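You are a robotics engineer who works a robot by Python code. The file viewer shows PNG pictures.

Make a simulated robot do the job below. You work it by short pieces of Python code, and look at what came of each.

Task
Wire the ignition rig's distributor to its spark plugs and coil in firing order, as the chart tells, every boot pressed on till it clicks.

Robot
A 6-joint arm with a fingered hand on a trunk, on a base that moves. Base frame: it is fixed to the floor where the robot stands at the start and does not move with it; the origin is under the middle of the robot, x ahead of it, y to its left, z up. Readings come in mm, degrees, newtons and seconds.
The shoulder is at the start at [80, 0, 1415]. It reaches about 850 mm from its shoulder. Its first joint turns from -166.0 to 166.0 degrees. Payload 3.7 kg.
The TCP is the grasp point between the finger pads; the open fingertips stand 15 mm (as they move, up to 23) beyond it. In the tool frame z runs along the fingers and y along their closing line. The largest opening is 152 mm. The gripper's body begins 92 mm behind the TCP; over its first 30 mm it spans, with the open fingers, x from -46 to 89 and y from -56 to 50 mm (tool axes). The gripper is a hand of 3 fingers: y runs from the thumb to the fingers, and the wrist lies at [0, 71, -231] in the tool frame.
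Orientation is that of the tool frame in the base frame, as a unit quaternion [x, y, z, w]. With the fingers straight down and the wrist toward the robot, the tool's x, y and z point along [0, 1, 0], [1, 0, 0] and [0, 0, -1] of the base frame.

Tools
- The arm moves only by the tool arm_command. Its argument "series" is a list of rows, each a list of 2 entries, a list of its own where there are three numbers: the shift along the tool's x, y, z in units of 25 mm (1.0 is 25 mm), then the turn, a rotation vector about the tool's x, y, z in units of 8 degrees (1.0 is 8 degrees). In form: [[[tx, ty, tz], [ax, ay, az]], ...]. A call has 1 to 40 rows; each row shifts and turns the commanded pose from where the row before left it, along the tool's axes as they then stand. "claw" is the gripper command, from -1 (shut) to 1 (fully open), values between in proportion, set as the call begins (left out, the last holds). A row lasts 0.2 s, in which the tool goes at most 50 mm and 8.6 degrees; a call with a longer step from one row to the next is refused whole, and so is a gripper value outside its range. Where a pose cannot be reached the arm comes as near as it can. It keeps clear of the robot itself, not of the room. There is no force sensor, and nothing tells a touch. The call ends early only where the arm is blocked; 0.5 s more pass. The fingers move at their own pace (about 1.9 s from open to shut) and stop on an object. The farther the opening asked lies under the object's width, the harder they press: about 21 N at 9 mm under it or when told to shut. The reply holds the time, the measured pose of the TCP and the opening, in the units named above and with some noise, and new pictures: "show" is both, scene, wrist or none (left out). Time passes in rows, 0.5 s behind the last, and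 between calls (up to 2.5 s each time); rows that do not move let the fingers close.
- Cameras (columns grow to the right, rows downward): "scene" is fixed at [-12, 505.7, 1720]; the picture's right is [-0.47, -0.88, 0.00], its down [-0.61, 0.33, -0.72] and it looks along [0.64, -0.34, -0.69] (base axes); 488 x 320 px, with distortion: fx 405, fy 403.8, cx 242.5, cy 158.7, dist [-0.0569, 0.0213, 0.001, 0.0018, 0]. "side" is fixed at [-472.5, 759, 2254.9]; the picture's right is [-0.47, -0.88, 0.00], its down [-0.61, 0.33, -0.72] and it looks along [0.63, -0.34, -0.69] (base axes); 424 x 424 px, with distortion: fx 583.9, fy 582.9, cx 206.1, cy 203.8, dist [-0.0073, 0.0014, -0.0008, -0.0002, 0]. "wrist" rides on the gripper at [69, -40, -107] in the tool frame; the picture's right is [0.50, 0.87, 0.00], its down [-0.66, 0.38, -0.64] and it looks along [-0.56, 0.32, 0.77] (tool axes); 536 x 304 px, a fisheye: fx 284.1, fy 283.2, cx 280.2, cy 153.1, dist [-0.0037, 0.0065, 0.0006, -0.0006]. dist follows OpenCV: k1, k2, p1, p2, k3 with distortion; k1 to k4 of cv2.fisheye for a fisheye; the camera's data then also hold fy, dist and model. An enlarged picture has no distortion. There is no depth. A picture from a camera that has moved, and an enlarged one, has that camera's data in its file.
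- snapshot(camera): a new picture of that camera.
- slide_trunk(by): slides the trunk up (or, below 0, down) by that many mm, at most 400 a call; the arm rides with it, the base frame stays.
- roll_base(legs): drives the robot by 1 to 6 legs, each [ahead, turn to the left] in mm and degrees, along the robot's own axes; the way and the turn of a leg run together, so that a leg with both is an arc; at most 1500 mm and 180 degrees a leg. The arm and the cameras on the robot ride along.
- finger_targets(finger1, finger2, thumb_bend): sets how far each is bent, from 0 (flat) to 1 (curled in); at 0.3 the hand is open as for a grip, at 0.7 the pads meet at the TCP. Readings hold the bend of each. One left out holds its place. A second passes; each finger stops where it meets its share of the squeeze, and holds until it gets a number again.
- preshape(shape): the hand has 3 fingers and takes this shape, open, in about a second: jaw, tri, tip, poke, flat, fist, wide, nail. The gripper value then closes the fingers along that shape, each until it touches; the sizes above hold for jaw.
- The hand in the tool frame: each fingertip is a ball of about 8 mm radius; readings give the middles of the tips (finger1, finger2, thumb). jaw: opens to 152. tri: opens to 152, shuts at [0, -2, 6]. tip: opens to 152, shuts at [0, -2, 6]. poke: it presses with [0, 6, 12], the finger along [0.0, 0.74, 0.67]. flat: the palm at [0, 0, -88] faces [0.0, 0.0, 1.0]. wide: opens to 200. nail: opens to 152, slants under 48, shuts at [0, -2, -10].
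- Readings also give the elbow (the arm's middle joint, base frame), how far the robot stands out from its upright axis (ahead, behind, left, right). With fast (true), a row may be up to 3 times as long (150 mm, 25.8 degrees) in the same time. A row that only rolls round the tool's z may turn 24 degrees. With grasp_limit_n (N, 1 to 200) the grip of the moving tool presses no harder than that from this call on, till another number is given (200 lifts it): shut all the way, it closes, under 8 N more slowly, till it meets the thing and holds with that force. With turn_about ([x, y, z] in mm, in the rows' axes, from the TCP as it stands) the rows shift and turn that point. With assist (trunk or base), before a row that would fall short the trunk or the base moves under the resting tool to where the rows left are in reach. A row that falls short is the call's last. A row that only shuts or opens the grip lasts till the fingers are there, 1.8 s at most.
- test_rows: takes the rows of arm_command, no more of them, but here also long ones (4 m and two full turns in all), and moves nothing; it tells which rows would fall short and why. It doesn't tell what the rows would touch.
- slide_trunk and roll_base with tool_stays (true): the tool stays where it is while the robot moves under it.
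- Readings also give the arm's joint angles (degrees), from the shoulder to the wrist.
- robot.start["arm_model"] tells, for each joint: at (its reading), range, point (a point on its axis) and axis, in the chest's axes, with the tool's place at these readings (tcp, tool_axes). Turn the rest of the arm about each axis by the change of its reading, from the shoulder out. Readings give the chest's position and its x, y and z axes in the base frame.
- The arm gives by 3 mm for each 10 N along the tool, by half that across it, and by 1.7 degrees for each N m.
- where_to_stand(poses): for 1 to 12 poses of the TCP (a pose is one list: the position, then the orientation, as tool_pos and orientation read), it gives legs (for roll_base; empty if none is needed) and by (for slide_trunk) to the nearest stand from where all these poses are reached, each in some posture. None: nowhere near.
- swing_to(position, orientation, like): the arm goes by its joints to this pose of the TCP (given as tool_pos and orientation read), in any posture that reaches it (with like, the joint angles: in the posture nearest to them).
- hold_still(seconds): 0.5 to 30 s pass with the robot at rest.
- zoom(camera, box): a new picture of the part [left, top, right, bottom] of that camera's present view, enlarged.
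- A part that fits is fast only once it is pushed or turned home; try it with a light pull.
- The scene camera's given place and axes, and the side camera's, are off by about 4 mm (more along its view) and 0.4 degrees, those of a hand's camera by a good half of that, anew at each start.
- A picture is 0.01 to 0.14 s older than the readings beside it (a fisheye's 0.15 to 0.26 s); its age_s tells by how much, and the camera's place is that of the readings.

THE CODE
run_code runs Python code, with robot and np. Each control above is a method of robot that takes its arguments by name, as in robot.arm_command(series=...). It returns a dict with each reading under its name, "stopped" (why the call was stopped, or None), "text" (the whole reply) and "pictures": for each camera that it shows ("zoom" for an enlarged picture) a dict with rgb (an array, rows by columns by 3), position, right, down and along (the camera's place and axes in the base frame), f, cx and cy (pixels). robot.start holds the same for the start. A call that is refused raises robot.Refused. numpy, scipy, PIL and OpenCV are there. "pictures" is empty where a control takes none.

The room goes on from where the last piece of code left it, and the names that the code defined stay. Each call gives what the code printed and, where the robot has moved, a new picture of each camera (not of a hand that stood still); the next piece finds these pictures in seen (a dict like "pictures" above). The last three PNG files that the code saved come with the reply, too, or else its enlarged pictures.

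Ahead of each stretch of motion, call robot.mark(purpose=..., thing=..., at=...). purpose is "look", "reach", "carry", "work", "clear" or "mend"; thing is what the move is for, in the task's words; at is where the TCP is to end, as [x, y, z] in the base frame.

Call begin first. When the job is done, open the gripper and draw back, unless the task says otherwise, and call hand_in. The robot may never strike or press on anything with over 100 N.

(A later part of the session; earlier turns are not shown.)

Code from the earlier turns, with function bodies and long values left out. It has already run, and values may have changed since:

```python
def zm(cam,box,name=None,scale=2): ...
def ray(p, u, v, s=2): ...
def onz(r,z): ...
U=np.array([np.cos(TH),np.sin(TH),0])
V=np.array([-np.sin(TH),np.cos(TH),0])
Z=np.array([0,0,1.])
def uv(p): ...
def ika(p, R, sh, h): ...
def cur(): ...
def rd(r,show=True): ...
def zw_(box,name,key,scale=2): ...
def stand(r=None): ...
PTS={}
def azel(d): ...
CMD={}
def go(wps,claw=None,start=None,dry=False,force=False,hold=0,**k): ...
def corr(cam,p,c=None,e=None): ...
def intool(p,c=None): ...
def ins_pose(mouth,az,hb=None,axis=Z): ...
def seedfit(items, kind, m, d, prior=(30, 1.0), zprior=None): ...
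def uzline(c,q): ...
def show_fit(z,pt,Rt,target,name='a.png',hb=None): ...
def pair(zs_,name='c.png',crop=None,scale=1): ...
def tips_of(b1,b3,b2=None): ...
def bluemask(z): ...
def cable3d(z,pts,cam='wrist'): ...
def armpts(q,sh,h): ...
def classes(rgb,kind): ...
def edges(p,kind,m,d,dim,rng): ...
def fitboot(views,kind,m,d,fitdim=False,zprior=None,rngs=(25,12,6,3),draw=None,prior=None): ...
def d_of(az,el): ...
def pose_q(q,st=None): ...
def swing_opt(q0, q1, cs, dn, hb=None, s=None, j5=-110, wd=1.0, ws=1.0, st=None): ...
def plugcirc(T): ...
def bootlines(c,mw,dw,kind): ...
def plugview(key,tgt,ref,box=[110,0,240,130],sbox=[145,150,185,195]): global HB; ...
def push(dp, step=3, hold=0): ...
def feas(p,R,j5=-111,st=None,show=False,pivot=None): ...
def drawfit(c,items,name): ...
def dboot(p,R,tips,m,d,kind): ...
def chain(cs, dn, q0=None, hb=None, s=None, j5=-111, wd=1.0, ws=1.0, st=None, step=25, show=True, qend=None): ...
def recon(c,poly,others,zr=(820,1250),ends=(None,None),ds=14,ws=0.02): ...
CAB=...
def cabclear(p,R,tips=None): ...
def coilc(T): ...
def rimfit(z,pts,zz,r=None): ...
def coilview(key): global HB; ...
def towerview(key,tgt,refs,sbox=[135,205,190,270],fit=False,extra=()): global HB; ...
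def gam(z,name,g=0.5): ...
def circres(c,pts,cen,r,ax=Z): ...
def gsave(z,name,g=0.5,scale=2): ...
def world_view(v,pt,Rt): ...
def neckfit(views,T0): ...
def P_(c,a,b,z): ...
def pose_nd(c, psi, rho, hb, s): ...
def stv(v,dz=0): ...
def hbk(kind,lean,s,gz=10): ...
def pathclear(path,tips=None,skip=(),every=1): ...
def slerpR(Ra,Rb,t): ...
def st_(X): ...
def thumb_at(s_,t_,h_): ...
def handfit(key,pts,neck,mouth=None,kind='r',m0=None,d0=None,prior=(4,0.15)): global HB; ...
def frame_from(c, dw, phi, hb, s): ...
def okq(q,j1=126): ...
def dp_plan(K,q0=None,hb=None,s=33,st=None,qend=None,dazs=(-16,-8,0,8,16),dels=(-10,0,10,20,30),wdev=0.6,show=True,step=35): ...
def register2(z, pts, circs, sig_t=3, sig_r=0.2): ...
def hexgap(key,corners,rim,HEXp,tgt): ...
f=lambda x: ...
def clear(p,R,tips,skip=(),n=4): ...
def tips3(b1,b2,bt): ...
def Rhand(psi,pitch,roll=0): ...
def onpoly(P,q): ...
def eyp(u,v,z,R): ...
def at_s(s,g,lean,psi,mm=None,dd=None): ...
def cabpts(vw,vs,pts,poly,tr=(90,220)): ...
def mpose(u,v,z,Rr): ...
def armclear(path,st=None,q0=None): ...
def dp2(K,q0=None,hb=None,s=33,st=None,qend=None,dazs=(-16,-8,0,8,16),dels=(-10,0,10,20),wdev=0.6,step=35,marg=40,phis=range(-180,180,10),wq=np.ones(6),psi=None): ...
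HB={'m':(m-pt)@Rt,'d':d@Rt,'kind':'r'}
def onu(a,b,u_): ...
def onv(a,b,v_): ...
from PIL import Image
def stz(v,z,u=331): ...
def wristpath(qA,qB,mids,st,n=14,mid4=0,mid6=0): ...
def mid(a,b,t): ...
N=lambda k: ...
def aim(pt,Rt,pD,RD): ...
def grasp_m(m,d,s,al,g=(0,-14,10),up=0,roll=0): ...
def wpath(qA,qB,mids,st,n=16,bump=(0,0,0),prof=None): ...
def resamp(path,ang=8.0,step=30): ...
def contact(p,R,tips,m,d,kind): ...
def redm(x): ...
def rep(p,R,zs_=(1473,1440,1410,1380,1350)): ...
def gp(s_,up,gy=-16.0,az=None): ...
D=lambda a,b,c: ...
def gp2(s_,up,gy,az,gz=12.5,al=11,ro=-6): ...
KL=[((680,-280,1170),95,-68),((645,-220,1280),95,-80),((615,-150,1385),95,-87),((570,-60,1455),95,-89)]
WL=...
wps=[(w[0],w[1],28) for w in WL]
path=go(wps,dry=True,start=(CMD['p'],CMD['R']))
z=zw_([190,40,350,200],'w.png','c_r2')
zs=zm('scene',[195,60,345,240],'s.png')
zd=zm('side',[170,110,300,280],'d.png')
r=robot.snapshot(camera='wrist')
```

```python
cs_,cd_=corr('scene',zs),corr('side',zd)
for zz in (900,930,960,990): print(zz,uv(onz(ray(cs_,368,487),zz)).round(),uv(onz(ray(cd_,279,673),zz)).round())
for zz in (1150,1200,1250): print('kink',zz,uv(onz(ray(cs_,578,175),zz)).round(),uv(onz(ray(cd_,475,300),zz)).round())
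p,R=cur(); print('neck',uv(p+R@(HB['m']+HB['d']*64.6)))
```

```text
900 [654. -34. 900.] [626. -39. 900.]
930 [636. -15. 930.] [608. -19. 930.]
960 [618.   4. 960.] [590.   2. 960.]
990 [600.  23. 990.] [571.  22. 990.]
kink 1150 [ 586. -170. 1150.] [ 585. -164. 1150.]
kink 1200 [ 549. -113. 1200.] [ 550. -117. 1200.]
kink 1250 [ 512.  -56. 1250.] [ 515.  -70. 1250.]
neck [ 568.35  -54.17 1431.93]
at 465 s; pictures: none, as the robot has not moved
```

```python
tpk=[[10,5.3,7],[-8,5.5,7.2],[0,-26.1,10.7]]
def qneg(p,R,st_):
    s=[q for q in ika(p,R,*st_) if q[4]<0]
    if not s: return None
    q=s[0].copy()
    if q[5]>120: q[5]-=360
    return q
def fq(q): return None if q is None else q.round().astype(int).tolist()
for sv in (110,150,190):
  for zz in (1430,1400):
    st_=stz(sv,zz,335); print('stand',sv,zz)
    for psi in (-50,-40,-30):
        print('   P1',psi,[fq(qneg(*ins_pose(PTS['P1']+Z*dz,psi),st_)) for dz in (-39,10)])
hbT=hbk('k',25,24,12); hbT['m'][1]=-10
for psi in (-60,-50,-40,-30,-20,0): print(psi,clear(*ins_pose(PTS['T1']-Z*19,psi,hbT),tpk,skip=('T1',),n=3))
for sv in (110,150):
  for zz in (1473,1430):
    st_=stz(sv,zz,335); print('stand',sv,zz)
    for psi in (-55,-45,-35,-25):
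        print('   T1',psi,[fq(qneg(*ins_pose(PTS['T1']+Z*dz,psi,hbT),st_)) for dz in (-27,10)])
```

```text
stand 110 1430
   P1 -50 [None, [39, 39, 26, -96, -62, -146]]
   P1 -40 [[40, 34, 24, -107, -54, -135], [40, 25, 54, -91, -51, -161]]
   P1 -30 [[43, 20, 50, -105, -40, -147], [43, 16, 68, -88, -38, -169]]
stand 110 1400
   P1 -50 [None, [39, 33, 45, -89, -61, -161]]
   P1 -40 [[40, 27, 46, -96, -51, -153], [40, 23, 64, -85, -51, -171]]
   P1 -30 [[43, 17, 62, -94, -38, -161], [43, 15, 76, -79, -39, -180]]
stand 150 1430
   P1 -50 [None, [42, 28, 48, -91, -58, -158]]
   P1 -40 [[44, 23, 46, -101, -48, -147], [44, 18, 65, -88, -47, -167]]
   P1 -30 [[47, 13, 60, -103, -35, -151], [47, 10, 76, -85, -34, -173]]
stand 150 1400
   P1 -50 [[42, 30, 39, -95, -59, -150], [42, 25, 59, -86, -59, -168]]
   P1 -40 [[44, 19, 58, -93, -47, -160], [44, 17, 73, -81, -48, -176]]
   P1 -30 [[47, 11, 70, -91, -34, -165], [47, 9, 83, -75, -36, -185]]
stand 190 1430
   P1 -50 [[46, 26, 39, -100, -56, -145], [46, 21, 60, -88, -55, -164]]
   P1 -40 [[48, 16, 57, -99, -44, -152], [48, 12, 73, -86, -43, -171]]
   P1 -30 [[52, 8, 68, -102, -30, -153], [52, 5, 82, -81, -29, -177]]
stand 190 1400
   P1 -50 [[46, 22, 53, -92, -55, -158], [46, 19, 69, -83, -55, -173]]
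   P1 -40 [[48, 13, 67, -91, -43, -164], [48, 11, 81, -78, -44, -181]]
   P1 -30 [[52, 6, 77, -89, -29, -168], [52, 5, 89, -70, -31, -190]]
-60 {'T3': -0.4, 'TC': 3.6, 'cap': 12.6}
-50 {'T3': 5.3, 'TC': 6.1, 'cap': 12.5}
-40 {'TC': 8.9, 'T3': 9.9, 'cap': 12.4}
-30 {'TC': 11.7, 'cap': 12.1, 'T3': 12.9}
-20 {'cap': 11.7, 'TC': 14.5, 'T3': 15.7}
0 {'cap': 10.7, 'TC': 18.7, 'T2': 19.6}
stand 110 1473
   T1 -55 [[24, -3, 79, -74, -76, -153], [24, -5, 89, -72, -78, -161]]
   T1 -45 [[23, -10, 86, -75, -68, -155], [23, -12, 96, -72, -70, -164]]
   T1 -35 [[23, -16, 91, -77, -58, -157], [23, -18, 101, -72, -60, -166]]
   T1 -25 [[26, -22, 95, -80, -45, -158], [26, -25, 105, -73, -47, -168]]
stand 110 1430
   T1 -55 [[24, -5, 91, -72, -79, -163], [24, -6, 100, -70, -81, -170]]
   T1 -45 [[23, -12, 97, -72, -70, -165], [23, -13, 106, -69, -73, -173]]
   T1 -35 [[23, -18, 102, -72, -60, -167], [23, -19, 111, -68, -63, -176]]
   T1 -25 [[26, -25, 107, -72, -47, -170], [26, -26, 115, -66, -50, -179]]
stand 150 1473
   T1 -55 [[28, -9, 85, -74, -72, -154], [28, -11, 95, -72, -75, -162]]
   T1 -45 [[27, -16, 90, -76, -63, -156], [27, -18, 100, -72, -65, -164]]
   T1 -35 [[29, -22, 95, -79, -52, -156], [29, -24, 105, -73, -54, -165]]
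   T1 -25 [[35, -28, 98, -85, -36, -155], [35, -30, 108, -75, -37, -168]]
stand 150 1430
   T1 -55 [[28, -11, 97, -72, -75, -164], [28, -12, 105, -70, -78, -171]]
   T1 -45 [[27, -18, 102, -72, -66, -165], [27, -19, 111, -69, -69, -173]]
   T1 -35 [[29, -24, 106, -73, -54, -167], [29, -26, 115, -68, -57, -176]]
   T1 -25 [[35, -30, 109, -73, -38, -170], [35, -32, 118, -65, -40, -180]]
at 465 s; pictures: none, as the robot has not moved
```

```python
p,R=cur(); robot.mark(purpose='carry',thing='red boot of lead 1 to plug 1',at=(p+V*371-U*10).round().tolist())
r=rd(robot.roll_base(legs=[[371,0]])); sh,h=stand(); print(uv(sh),h); CMD['p'],CMD['R']=cur()
z=zw_([190,40,350,200],'w.png','c_r3'); drawfit(intool(z),[('r',HB['m'],HB['d'])],'w.png')
```

```text
t 468.0 stop None pos [410.3, 494.0, 1456.3] uv [ 552.24  327.74 1456.3 ] q [20.0, 37.1, 0.0, 136.0, -151.7, -97.3, -69.8] bend [0.67, 0.67, 0.67] tips [[11.3, 6.2, 5.9], [-12.7, 6.8, 7.4], [1.0, -21.3, 10.7]] w 14.7 chest [258.3, 271.3, 1429.3] base [262.8, 270.1, 110.9]
[ 332.38  248.91 1429.32] 111.00131244459428
at 469 s; pictures: scene, wrist, side, w.png
```

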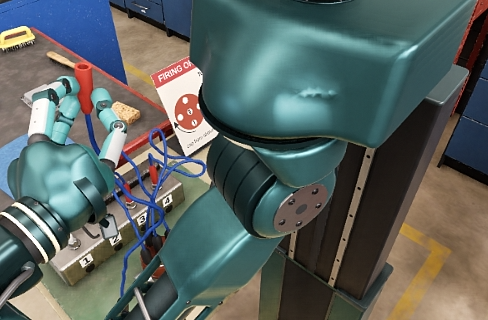

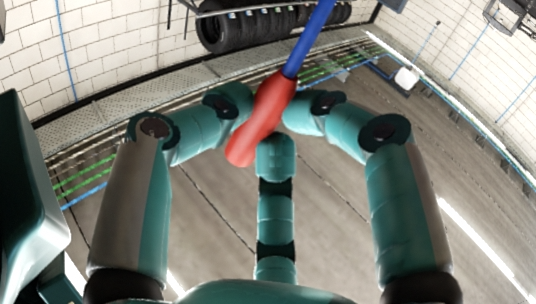

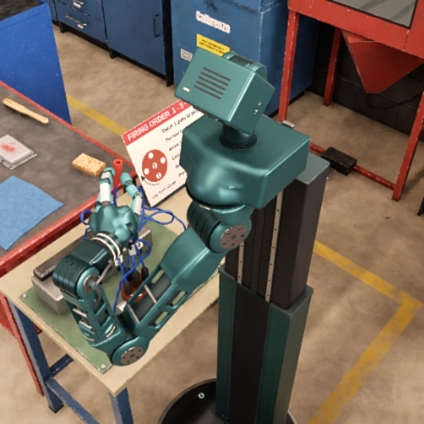

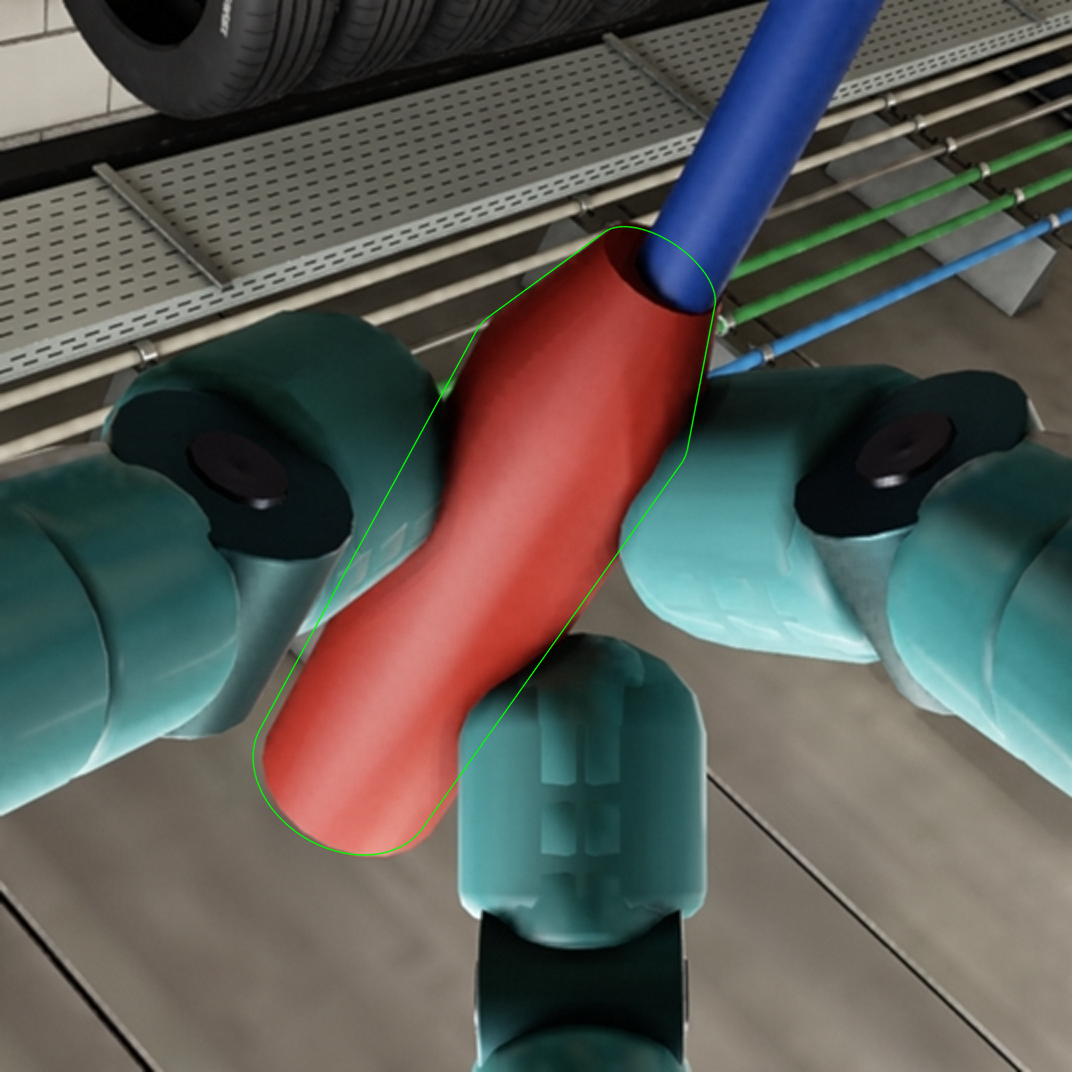

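```python
zs=zm('scene',[40,90,240,320],'s.png'); zd=zm('side',[60,190,200,370],'d.png')
```

```text
at 469 s; pictures: s.png, d.png
```

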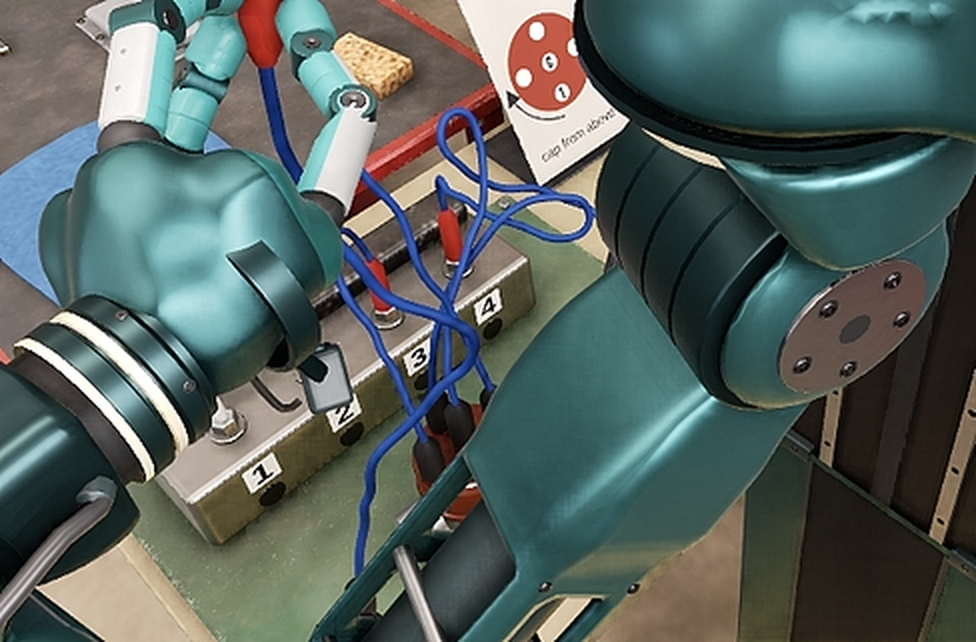

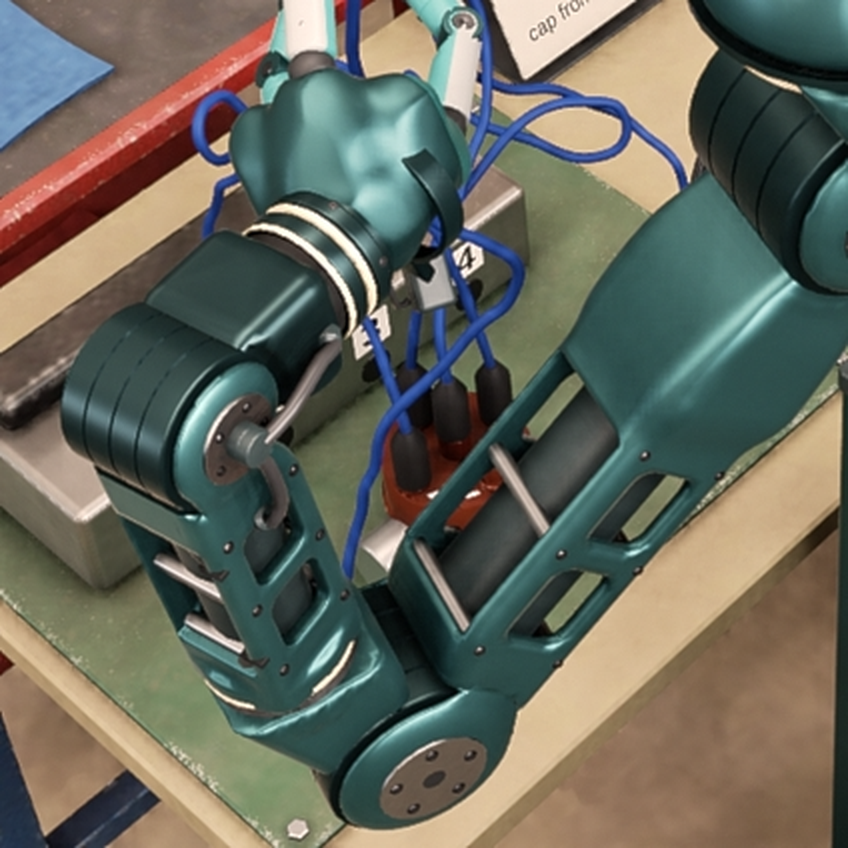

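```python
cs_=corr('scene',zs); print('black neck',[uv(onz(ray(cs_,358,580),zz)).round().tolist() for zz in (950,970,990)],'kink',[uv(onz(ray(cs_,470,340),zz)).round().tolist() for zz in (1180,1200,1220)])
handfit('c_r3',[(483,333),(452,395),(335,615),(295,685),(266,742),(266,778),(293,822),(335,849),(380,855),(418,840),(452,795),(575,620),(612,568),(690,425),(710,350),(545,282),(607,230)],(660,274),kind='r',prior=(6,0.15))
st=stand()
pE,RE=ins_pose(PTS['P1']+Z*22,-62); qE=qneg(pE,RE,st); print(fq(qE),uv(pE+RE@(HB['m']+HB['d']*38)))
KF=[((590,325,1390),-150,-84),((640,345,1320),-155,-68),((700,362,1255),-158,-44),((760,370,1190),-162,-12),((805,364,1130),-165,24),((828,352,1072),-165,58)]
WF,QF=dp2(KF,s=38,st=st,qend=qE,marg=30,dazs=(-12,-6,0,6,12),dels=(-10,-5,0,5,10),phis=range(-180,180,5))
for (p_,R_,_),q in zip(WF,QF):
    P=armpts(q,*st); X=np.concatenate([np.linspace(P[0],P[1],2),np.linspace(P[1],P[2],10),np.linspace(P[2],P[4],10)])
    n_=p_+R_@(HB['m']+HB['d']*64.6); C=n_+np.outer(np.linspace(0,220,12),R_@HB['d'])
    print(uv(C[-1]).round(),'arm',np.linalg.norm(C[:,None]-X[None],axis=2).min().round(),{k:int(np.linalg.norm(C[:,None]-CAB[k][None],axis=2).min()) for k in 'da'},'elbow',uv(P[2]).round())
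```

```text
black neck [[610.0, 359.0, 950.0], [598.0, 362.0, 970.0], [587.0, 365.0, 990.0]] kink [[556.0, 254.0, 1180.0], [541.0, 263.0, 1200.0], [527.0, 271.0, 1220.0]]
m [-39.1  -3.9  21.4] d [0.986, -0.053, -0.158] lean 9.1 yaw -3.1 e 0.8 [[51.6, 14.8, -7.3], [27.7, 15.6, -9.6], [42.2, 15.7, -4.2]]
[51, 24, 57, -89, -62, -164] [ 832.98  346.13 1016.91]
[  26.   27.  127. -149. -107.  -75.] [ 590.  325. 1390.] (-170.0, -84.0) z (-44.4, 5.6) y (45.4, -1.9) wrist [ 469.  551. 1362.]
[  31.   21.  116. -140. -110.  -81.] [ 640.  345. 1320.] (-155.0, -63.0) z (-43.1, -0.7) y (47.2, -22.2) wrist [ 508.  565. 1293.]
[  36.   24.  103. -127. -110.  -91.] [ 700.  362. 1255.] (-158.0, -39.0) z (-44.7, -13.0) y (57.2, -41.9) wrist [ 560.  578. 1258.]
[  42.   28.   87. -114. -103. -106.] [ 760.  370. 1190.] (-155.9, -7.0) z (-52.8, -23.3) y (93.4, -62.7) wrist [ 620.  584. 1219.]
[  47.   30.   69. -105.  -90. -123.] [ 805.  364. 1130.] (-151.9, 29.0) z (-63.5, -21.9) y (167.5, -57.5) wrist [ 662.  576. 1157.]
[  49.   27.   64.  -96.  -75. -141.] [ 828.  352. 1072.] (-142.4, 58.0) z (-64.7, -18.3) y (-166.9, -32.7) wrist [ 665.  548. 1109.]
cost 4454
[ 565.  321. 1145.] arm 184.0 {'d': 192, 'a': 197} elbow [ 409.  418. 1141.]
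[ 539.  298. 1100.] arm 159.0 {'d': 183, 'a': 188} elbow [ 409.  386. 1125.]
[ 522.  290. 1100.] arm 139.0 {'d': 135, 'a': 155} elbow [ 428.  387. 1131.]
[ 537.  270. 1160.] arm 143.0 {'d': 84, 'a': 118} elbow [ 455.  392. 1143.]
[ 615.  262. 1250.] arm 201.0 {'d': 52, 'a': 88} elbow [ 474.  390. 1151.]
[ 725.  272. 1281.] arm 253.0 {'d': 36, 'a': 69} elbow [ 470.  372. 1140.]
at 469 s; pictures: a.png
```

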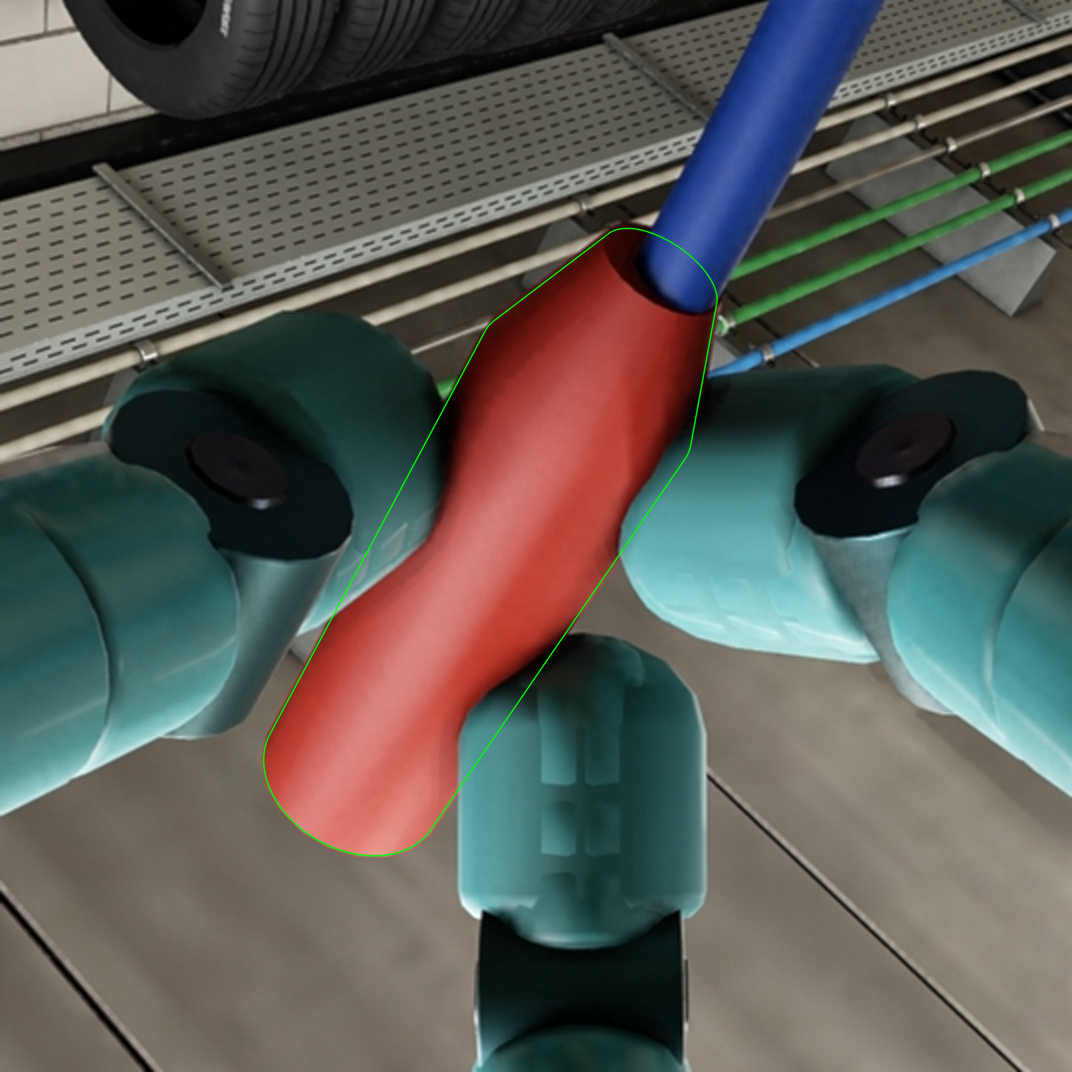

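```python
KF=[((590,325,1390),-150,-84),((640,352,1320),-160,-68),((700,378,1255),-166,-44),((757,390,1190),-173,-12),((800,382,1130),-178,22),((826,362,1074),-180,56)]
WF,QF=dp2(KF,s=38,st=st,qend=qE,marg=30,dazs=(-8,-4,0,4,8),dels=(-10,-5,0,5,10),phis=range(-180,180,5),wdev=1.5)
for (p_,R_,_),q in zip(WF,QF):
    P=armpts(q,*st); X=np.concatenate([np.linspace(P[0],P[1],2),np.linspace(P[1],P[2],10),np.linspace(P[2],P[4],10)])
    n_=p_+R_@(HB['m']+HB['d']*64.6); C=n_+np.outer(np.linspace(0,220,12),R_@HB['d'])
    print(uv(C[-1]).round(),'arm',np.linalg.norm(C[:,None]-X[None],axis=2).min().round(),{k:int(np.linalg.norm(C[:,None]-CAB[k][None],axis=2).min()) for k in 'da'})
wps=[(w[0],w[1],26) for w in WF]
path=go(wps+[(pE,RE,20)],dry=True)
if path: print(pathclear(path),armclear(path))
```

```text
no pose at [ 757.  390. 1190.]
Traceback (most recent call last):
  File "code448", line 2, in <module>
    WF,QF=dp2(KF,s=38,st=st,qend=qE,marg=30,dazs=(-8,-4,0,4,8),dels=(-10,-5,0,5,10),phis=range(-180,180,5),wdev=1.5)
    ^^^^^
TypeError: cannot unpack non-iterable NoneType object
at 469 s; pictures: none, as the robot has not moved
```

```python
import inspect
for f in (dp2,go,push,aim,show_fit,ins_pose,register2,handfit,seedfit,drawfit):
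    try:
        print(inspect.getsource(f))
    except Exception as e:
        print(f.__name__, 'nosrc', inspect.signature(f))
print(HB)
print(len(WF), np.round(QF))
robot.snapshot(camera='scene'); robot.snapshot(camera='side')
zm('side',[60,40,400,380],'s1.png'); zm('scene',[60,0,460,320],'s2.png')
```

```text
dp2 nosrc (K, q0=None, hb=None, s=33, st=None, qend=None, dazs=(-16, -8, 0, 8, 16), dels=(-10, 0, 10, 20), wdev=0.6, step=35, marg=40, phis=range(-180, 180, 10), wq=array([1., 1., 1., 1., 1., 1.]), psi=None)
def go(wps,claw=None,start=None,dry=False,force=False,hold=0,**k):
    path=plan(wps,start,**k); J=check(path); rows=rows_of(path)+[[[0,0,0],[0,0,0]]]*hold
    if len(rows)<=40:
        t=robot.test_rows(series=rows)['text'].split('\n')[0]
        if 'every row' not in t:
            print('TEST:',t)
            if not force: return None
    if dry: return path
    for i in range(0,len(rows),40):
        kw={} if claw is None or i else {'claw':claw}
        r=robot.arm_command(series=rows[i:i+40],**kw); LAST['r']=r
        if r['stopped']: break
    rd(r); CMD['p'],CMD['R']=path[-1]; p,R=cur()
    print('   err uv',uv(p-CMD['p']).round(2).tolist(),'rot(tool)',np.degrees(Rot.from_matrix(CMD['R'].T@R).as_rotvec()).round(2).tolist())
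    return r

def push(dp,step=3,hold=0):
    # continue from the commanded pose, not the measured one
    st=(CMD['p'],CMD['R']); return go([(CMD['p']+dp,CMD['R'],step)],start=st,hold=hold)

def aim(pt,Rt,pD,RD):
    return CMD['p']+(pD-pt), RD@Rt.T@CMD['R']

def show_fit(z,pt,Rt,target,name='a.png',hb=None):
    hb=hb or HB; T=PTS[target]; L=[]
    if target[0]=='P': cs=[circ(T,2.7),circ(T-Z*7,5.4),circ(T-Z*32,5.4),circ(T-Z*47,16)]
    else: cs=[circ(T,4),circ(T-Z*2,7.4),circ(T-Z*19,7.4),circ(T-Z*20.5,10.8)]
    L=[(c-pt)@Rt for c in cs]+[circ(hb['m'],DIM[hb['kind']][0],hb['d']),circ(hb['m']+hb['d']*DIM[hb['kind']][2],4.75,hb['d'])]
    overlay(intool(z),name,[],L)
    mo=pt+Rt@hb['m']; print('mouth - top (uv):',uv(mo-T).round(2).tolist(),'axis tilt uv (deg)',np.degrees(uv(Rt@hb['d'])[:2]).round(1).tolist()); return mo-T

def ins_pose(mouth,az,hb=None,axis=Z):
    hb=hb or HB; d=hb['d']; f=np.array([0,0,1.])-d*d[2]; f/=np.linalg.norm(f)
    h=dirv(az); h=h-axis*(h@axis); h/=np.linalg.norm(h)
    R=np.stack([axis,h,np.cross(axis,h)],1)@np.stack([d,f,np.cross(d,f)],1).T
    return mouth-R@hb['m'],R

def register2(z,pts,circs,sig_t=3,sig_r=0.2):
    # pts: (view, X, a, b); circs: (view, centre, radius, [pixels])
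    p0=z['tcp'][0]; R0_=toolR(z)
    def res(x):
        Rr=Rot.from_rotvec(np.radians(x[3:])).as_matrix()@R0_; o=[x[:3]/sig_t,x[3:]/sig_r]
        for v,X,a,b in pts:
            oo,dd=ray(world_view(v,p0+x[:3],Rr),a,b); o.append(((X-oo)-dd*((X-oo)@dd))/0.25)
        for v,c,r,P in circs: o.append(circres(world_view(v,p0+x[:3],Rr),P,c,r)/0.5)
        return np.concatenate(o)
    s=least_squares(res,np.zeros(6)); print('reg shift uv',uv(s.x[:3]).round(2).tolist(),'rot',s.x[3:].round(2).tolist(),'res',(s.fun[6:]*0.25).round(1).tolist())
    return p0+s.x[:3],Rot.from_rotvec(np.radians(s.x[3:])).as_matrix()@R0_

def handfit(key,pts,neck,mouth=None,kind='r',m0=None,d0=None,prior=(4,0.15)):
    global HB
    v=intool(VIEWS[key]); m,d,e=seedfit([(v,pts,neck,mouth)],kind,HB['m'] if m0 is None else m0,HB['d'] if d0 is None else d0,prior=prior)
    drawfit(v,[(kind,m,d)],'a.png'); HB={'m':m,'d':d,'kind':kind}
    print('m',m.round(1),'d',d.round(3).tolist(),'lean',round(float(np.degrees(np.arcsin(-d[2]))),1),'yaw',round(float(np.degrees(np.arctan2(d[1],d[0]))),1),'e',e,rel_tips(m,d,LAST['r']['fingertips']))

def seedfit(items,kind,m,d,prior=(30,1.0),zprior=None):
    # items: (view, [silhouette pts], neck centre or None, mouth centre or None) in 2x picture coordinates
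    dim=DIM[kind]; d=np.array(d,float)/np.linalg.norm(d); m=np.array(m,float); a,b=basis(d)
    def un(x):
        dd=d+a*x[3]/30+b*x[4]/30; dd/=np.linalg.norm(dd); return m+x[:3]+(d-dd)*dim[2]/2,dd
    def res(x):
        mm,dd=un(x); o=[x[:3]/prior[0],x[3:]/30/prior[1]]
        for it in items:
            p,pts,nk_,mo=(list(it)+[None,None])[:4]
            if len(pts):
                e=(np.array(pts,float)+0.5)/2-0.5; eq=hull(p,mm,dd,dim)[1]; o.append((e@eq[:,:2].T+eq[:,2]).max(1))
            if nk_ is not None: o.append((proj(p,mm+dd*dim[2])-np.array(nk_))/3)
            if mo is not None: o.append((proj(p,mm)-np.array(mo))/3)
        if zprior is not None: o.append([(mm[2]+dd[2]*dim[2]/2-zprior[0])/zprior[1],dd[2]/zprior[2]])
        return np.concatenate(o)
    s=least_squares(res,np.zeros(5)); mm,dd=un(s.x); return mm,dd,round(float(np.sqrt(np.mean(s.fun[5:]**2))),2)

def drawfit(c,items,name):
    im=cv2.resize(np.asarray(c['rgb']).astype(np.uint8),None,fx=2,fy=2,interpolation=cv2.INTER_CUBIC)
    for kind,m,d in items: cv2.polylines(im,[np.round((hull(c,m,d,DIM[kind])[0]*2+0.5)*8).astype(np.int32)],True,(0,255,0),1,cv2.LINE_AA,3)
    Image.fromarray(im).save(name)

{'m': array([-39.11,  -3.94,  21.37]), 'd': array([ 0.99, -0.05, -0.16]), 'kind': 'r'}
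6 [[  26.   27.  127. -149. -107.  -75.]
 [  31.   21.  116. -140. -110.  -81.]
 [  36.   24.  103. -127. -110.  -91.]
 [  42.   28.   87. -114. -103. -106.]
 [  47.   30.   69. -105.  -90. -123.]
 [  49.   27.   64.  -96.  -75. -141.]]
at 469 s; pictures: s1.png, s2.png
```

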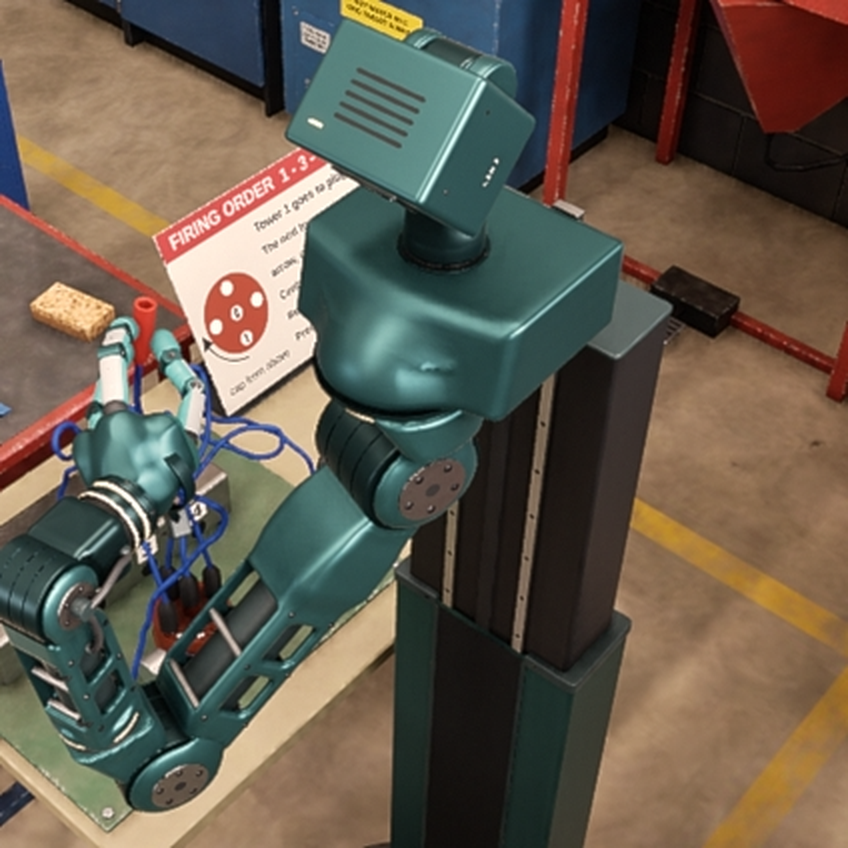

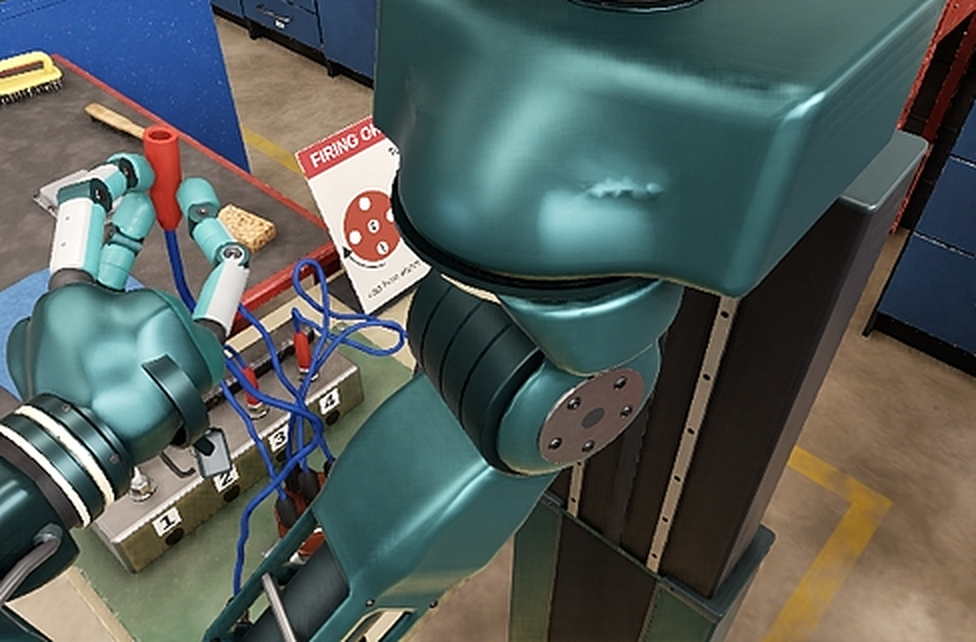

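```python
print(KF)
for w in WF:
    p,R=w[0],w[1]
    print(uv(p).round(),'neck',np.round(azel(R@HB['d'])),'handz',np.round(azel(R[:,2])),w[2:] )
print(uv(pE), np.round(azel(RE[:,2])), qE)
print(CAB.keys() if isinstance(CAB,dict) else len(CAB))
```

```text
[((590, 325, 1390), -150, -84), ((640, 352, 1320), -160, -68), ((700, 378, 1255), -166, -44), ((757, 390, 1190), -173, -12), ((800, 382, 1130), -178, 22), ((826, 362, 1074), -180, 56)]
[ 583.  340. 1387.] neck [-170.  -84.] handz [-44.   6.] (35,)
[ 632.  359. 1316.] neck [-155.  -63.] handz [-43.  -1.] (35,)
[ 691.  376. 1253.] neck [-158.  -39.] handz [-45. -13.] (35,)
[ 750.  383. 1190.] neck [-156.   -7.] handz [-53. -23.] (35,)
[ 794.  377. 1131.] neck [-152.   29.] handz [-64. -22.] (35,)
[ 816.  363. 1075.] neck [-142.   58.] handz [-65. -18.] (35,)
[ 820.63  356.51 1020.64] [-62.  -9.] [  50.51   23.69   56.79  -89.33  -62.36 -163.64]
dict_keys(['e', 'b', 'd', 'a'])
at 469 s; pictures: none, as the robot has not moved
```

```python
st=stand()
KF=[((590,325,1390),-150,-84),((640,350,1320),-158,-68),((700,372,1255),-162,-44),((760,378,1190),-166,-12),((805,374,1130),-172,24),((828,358,1072),-178,58)]
res=dp2(KF,s=38,st=st,qend=qE,marg=30,dazs=(-12,-6,0,6,12),dels=(-10,-5,0,5,10),phis=range(-180,180,5),wdev=2.0)
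if res:
    W2,Q2=res
    for w,q in zip(W2,Q2):
        p,R=w[0],w[1]
        print(uv(p).round(),'neck',np.round(azel(R@HB['d'])),'handz',np.round(azel(R[:,2])),np.round(q))
    path=go(W2+[(pE,RE,20)],dry=True,start=(CMD['p'],CMD['R']))
    if path: print(pathclear(path)); print(armclear(path))
```

```text
[  26.   27.  127. -149. -107.  -75.] [ 590.  325. 1390.] (-170.0, -84.0) z (-44.4, 5.6) y (45.4, -1.9) wrist [ 469.  551. 1362.]
[  30.   22.  117. -139. -111.  -82.] [ 640.  350. 1320.] (-158.0, -63.0) z (-41.6, -2.8) y (49.4, -21.2) wrist [ 502.  567. 1303.]
[  35.   23.  100. -129. -109.  -89.] [ 700.  372. 1255.] (-153.7, -39.0) z (-43.8, -9.4) y (55.3, -43.9) wrist [ 555.  585. 1241.]
[  42.   31.   75. -118. -108. -102.] [ 760.  378. 1190.] (-159.9, -7.0) z (-57.8, -18.4) y (84.7, -67.2) wrist [ 637.  604. 1197.]
[  46.   34.   54. -111.  -93. -121.] [ 805.  374. 1130.] (-158.9, 34.0) z (-66.8, -13.3) y (-178.7, -57.5) wrist [ 668.  592. 1123.]
[  49.   29.   53. -103.  -76. -139.] [ 828.  358. 1072.] (-155.4, 63.0) z (-65.7, -10.4) y (-161.7, -29.9) wrist [ 665.  557. 1079.]
cost 6038
[ 583.  340. 1387.] neck [-170.  -84.] handz [-44.   6.] [  26.   27.  127. -149. -107.  -75.]
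[ 632.  364. 1317.] neck [-158.  -63.] handz [-42.  -3.] [  30.   22.  117. -139. -111.  -82.]
[ 691.  385. 1252.] neck [-154.  -39.] handz [-44.  -9.] [  35.   23.  100. -129. -109.  -89.]
[ 751.  392. 1189.] neck [-160.   -7.] handz [-58. -18.] [  42.   31.   75. -118. -108. -102.]
[ 795.  387. 1129.] neck [-159.   34.] handz [-67. -13.] [  46.   34.   54. -111.  -93. -121.]
[ 816.  370. 1073.] neck [-155.   63.] handz [-66. -10.] [  49.   29.   53. -103.  -76. -139.]
rows 28 nan 0 min [  20.   22.   53. -152. -111. -164.] max [ 51.  37. 136. -89. -62. -70.] end [  51.   24.   57.  -89.  -62. -164.] maxstep 7.0
[('P1', (37.3, 28)), ('chart', (44.0, 0)), ('P1hex', (62.6, 28)), ('block', (67.6, 28)), ('P2', (72.9, 28)), ('cab_a', (77, 28)), ('cab_d', (82, 17))]
[('table', (180, 28)), ('d', (199, 28)), ('b', (220, 28)), ('a', (240, 28))]
at 469 s; pictures: scene, wrist, side
```

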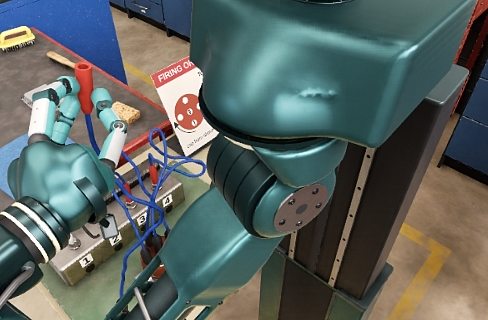

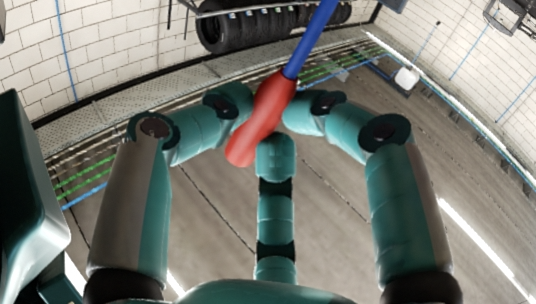

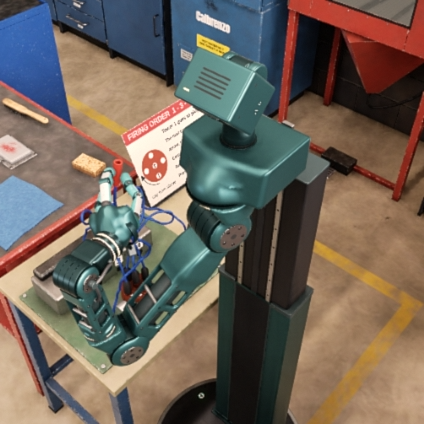

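```python
robot.mark(purpose='carry',thing='red boot of lead 1 to spark plug 1',at=pE.round().tolist())
if go(W2[:4],start=(CMD['p'],CMD['R'])):
    zm('scene',[0,100,240,320],'s2.png'); zm('side',[0,170,220,390],'s1.png'); zw_([190,40,350,200],'w.png','c_flip1')
```

```text
rows 14 nan 0 min [  20.   22.   75. -152. -111. -102.] max [  42.   37.  136. -118.  -97.  -70.] end [  42.   31.   75. -118. -108. -102.] maxstep 6.0
t 472.2 stop None pos [577.4, 622.7, 1189.6] uv [ 752.83  392.93 1189.6 ] q [42.2, 31.8, 0.0, 74.5, -118.4, -107.7, -101.8] bend [0.67, 0.67, 0.67] tips [[10.9, 6.4, 5.7], [-12.7, 6.8, 7.4], [0.5, -20.0, 10.5]] w 14.3 chest [258.1, 271.6, 1429.3] base [262.8, 270.1, 110.9]
   err uv [1.79, 1.04, 0.6] rot(tool) [0.04, 0.12, 0.2]
at 472 s; pictures: scene, wrist, side, s2.png, s1.png, w.png
```

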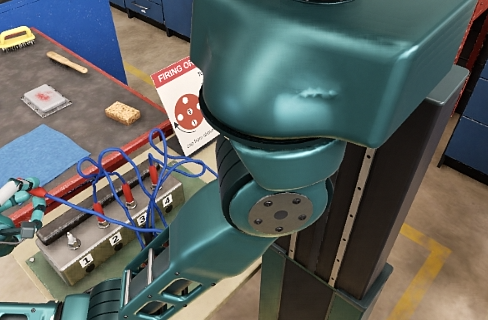

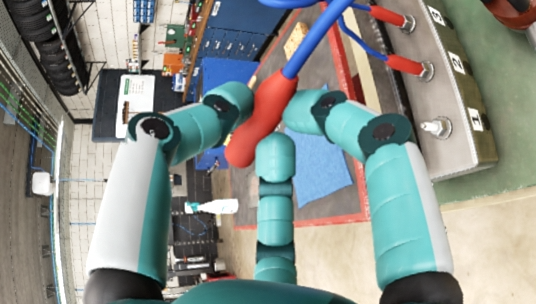

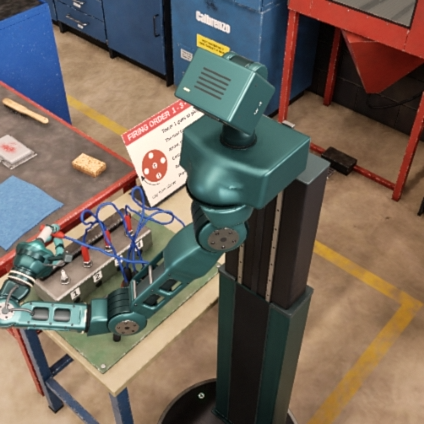

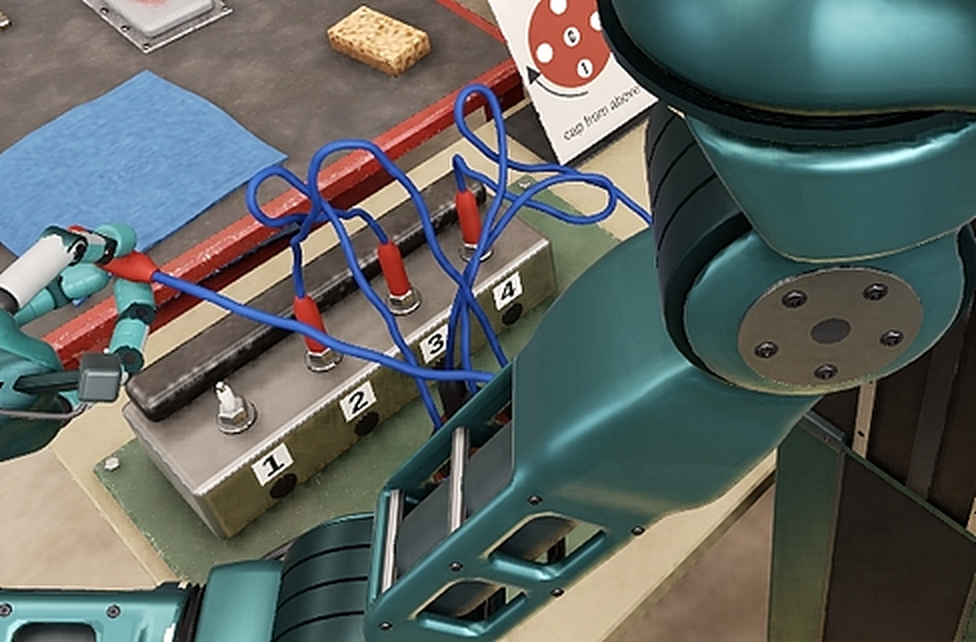

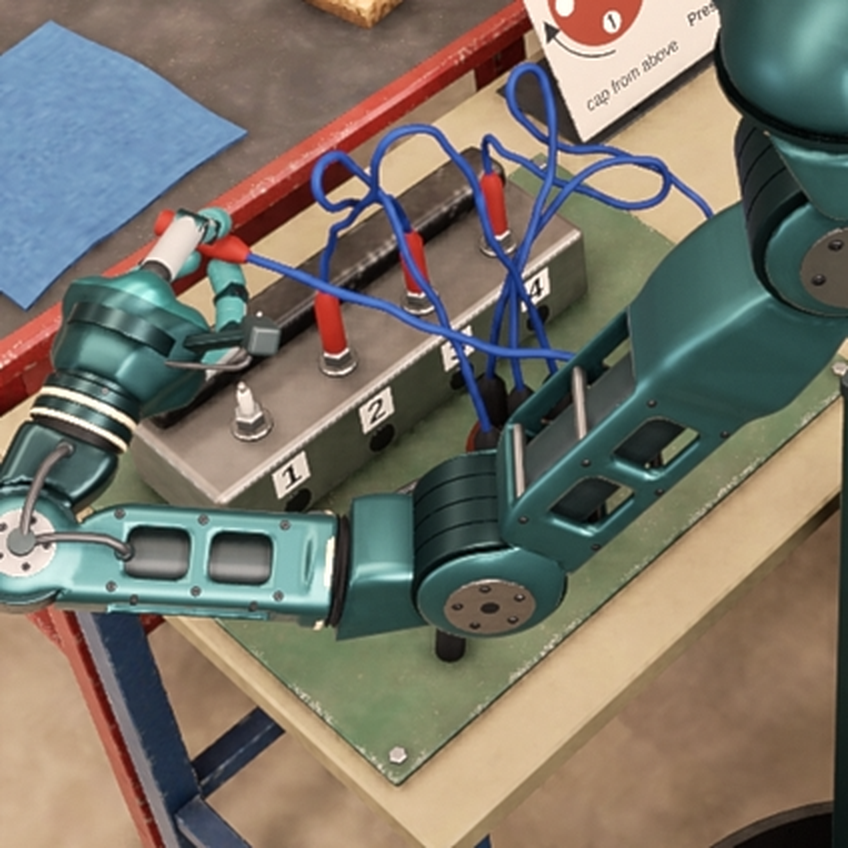

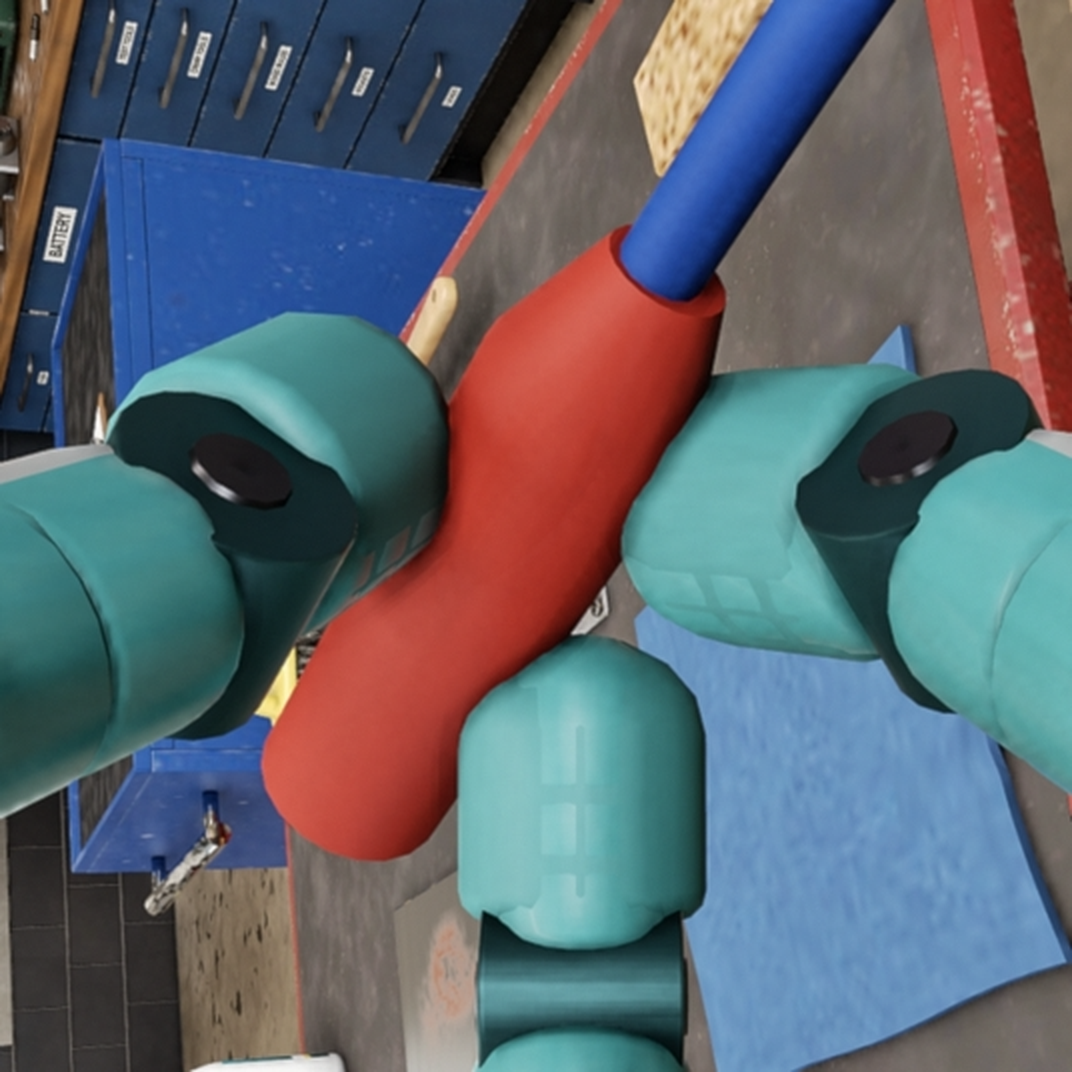

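```python
if go(W2[4:]+[(pE,RE,20)],start=(CMD['p'],CMD['R'])):
    zm('scene',[0,100,240,320],'s2.png'); zm('side',[0,170,220,390],'s1.png'); zw_([190,40,350,200],'w.png','c_flip2')
```

```text
rows 15 nan 0 min [  42.   24.   53. -118. -108. -164.] max [  51.   34.   75.  -89.  -62. -102.] end [  51.   24.   57.  -89.  -62. -164.] maxstep 6.0
t 476.5 stop None pos [655.4, 612.2, 1021.6] uv [ 822.79  356.87 1021.6 ] q [50.7, 23.9, 0.0, 56.7, -89.6, -62.0, -163.3] bend [0.67, 0.67, 0.67] tips [[10.9, 6.4, 5.7], [-12.7, 6.8, 7.4], [0.5, -20.0, 10.5]] w 14.4 chest [258.1, 271.7, 1429.3] base [262.8, 270.1, 110.9]
   err uv [2.16, 0.36, 0.96] rot(tool) [0.28, -0.13, 0.22]
at 477 s; pictures: scene, wrist, side, s2.png, s1.png, w.png
```

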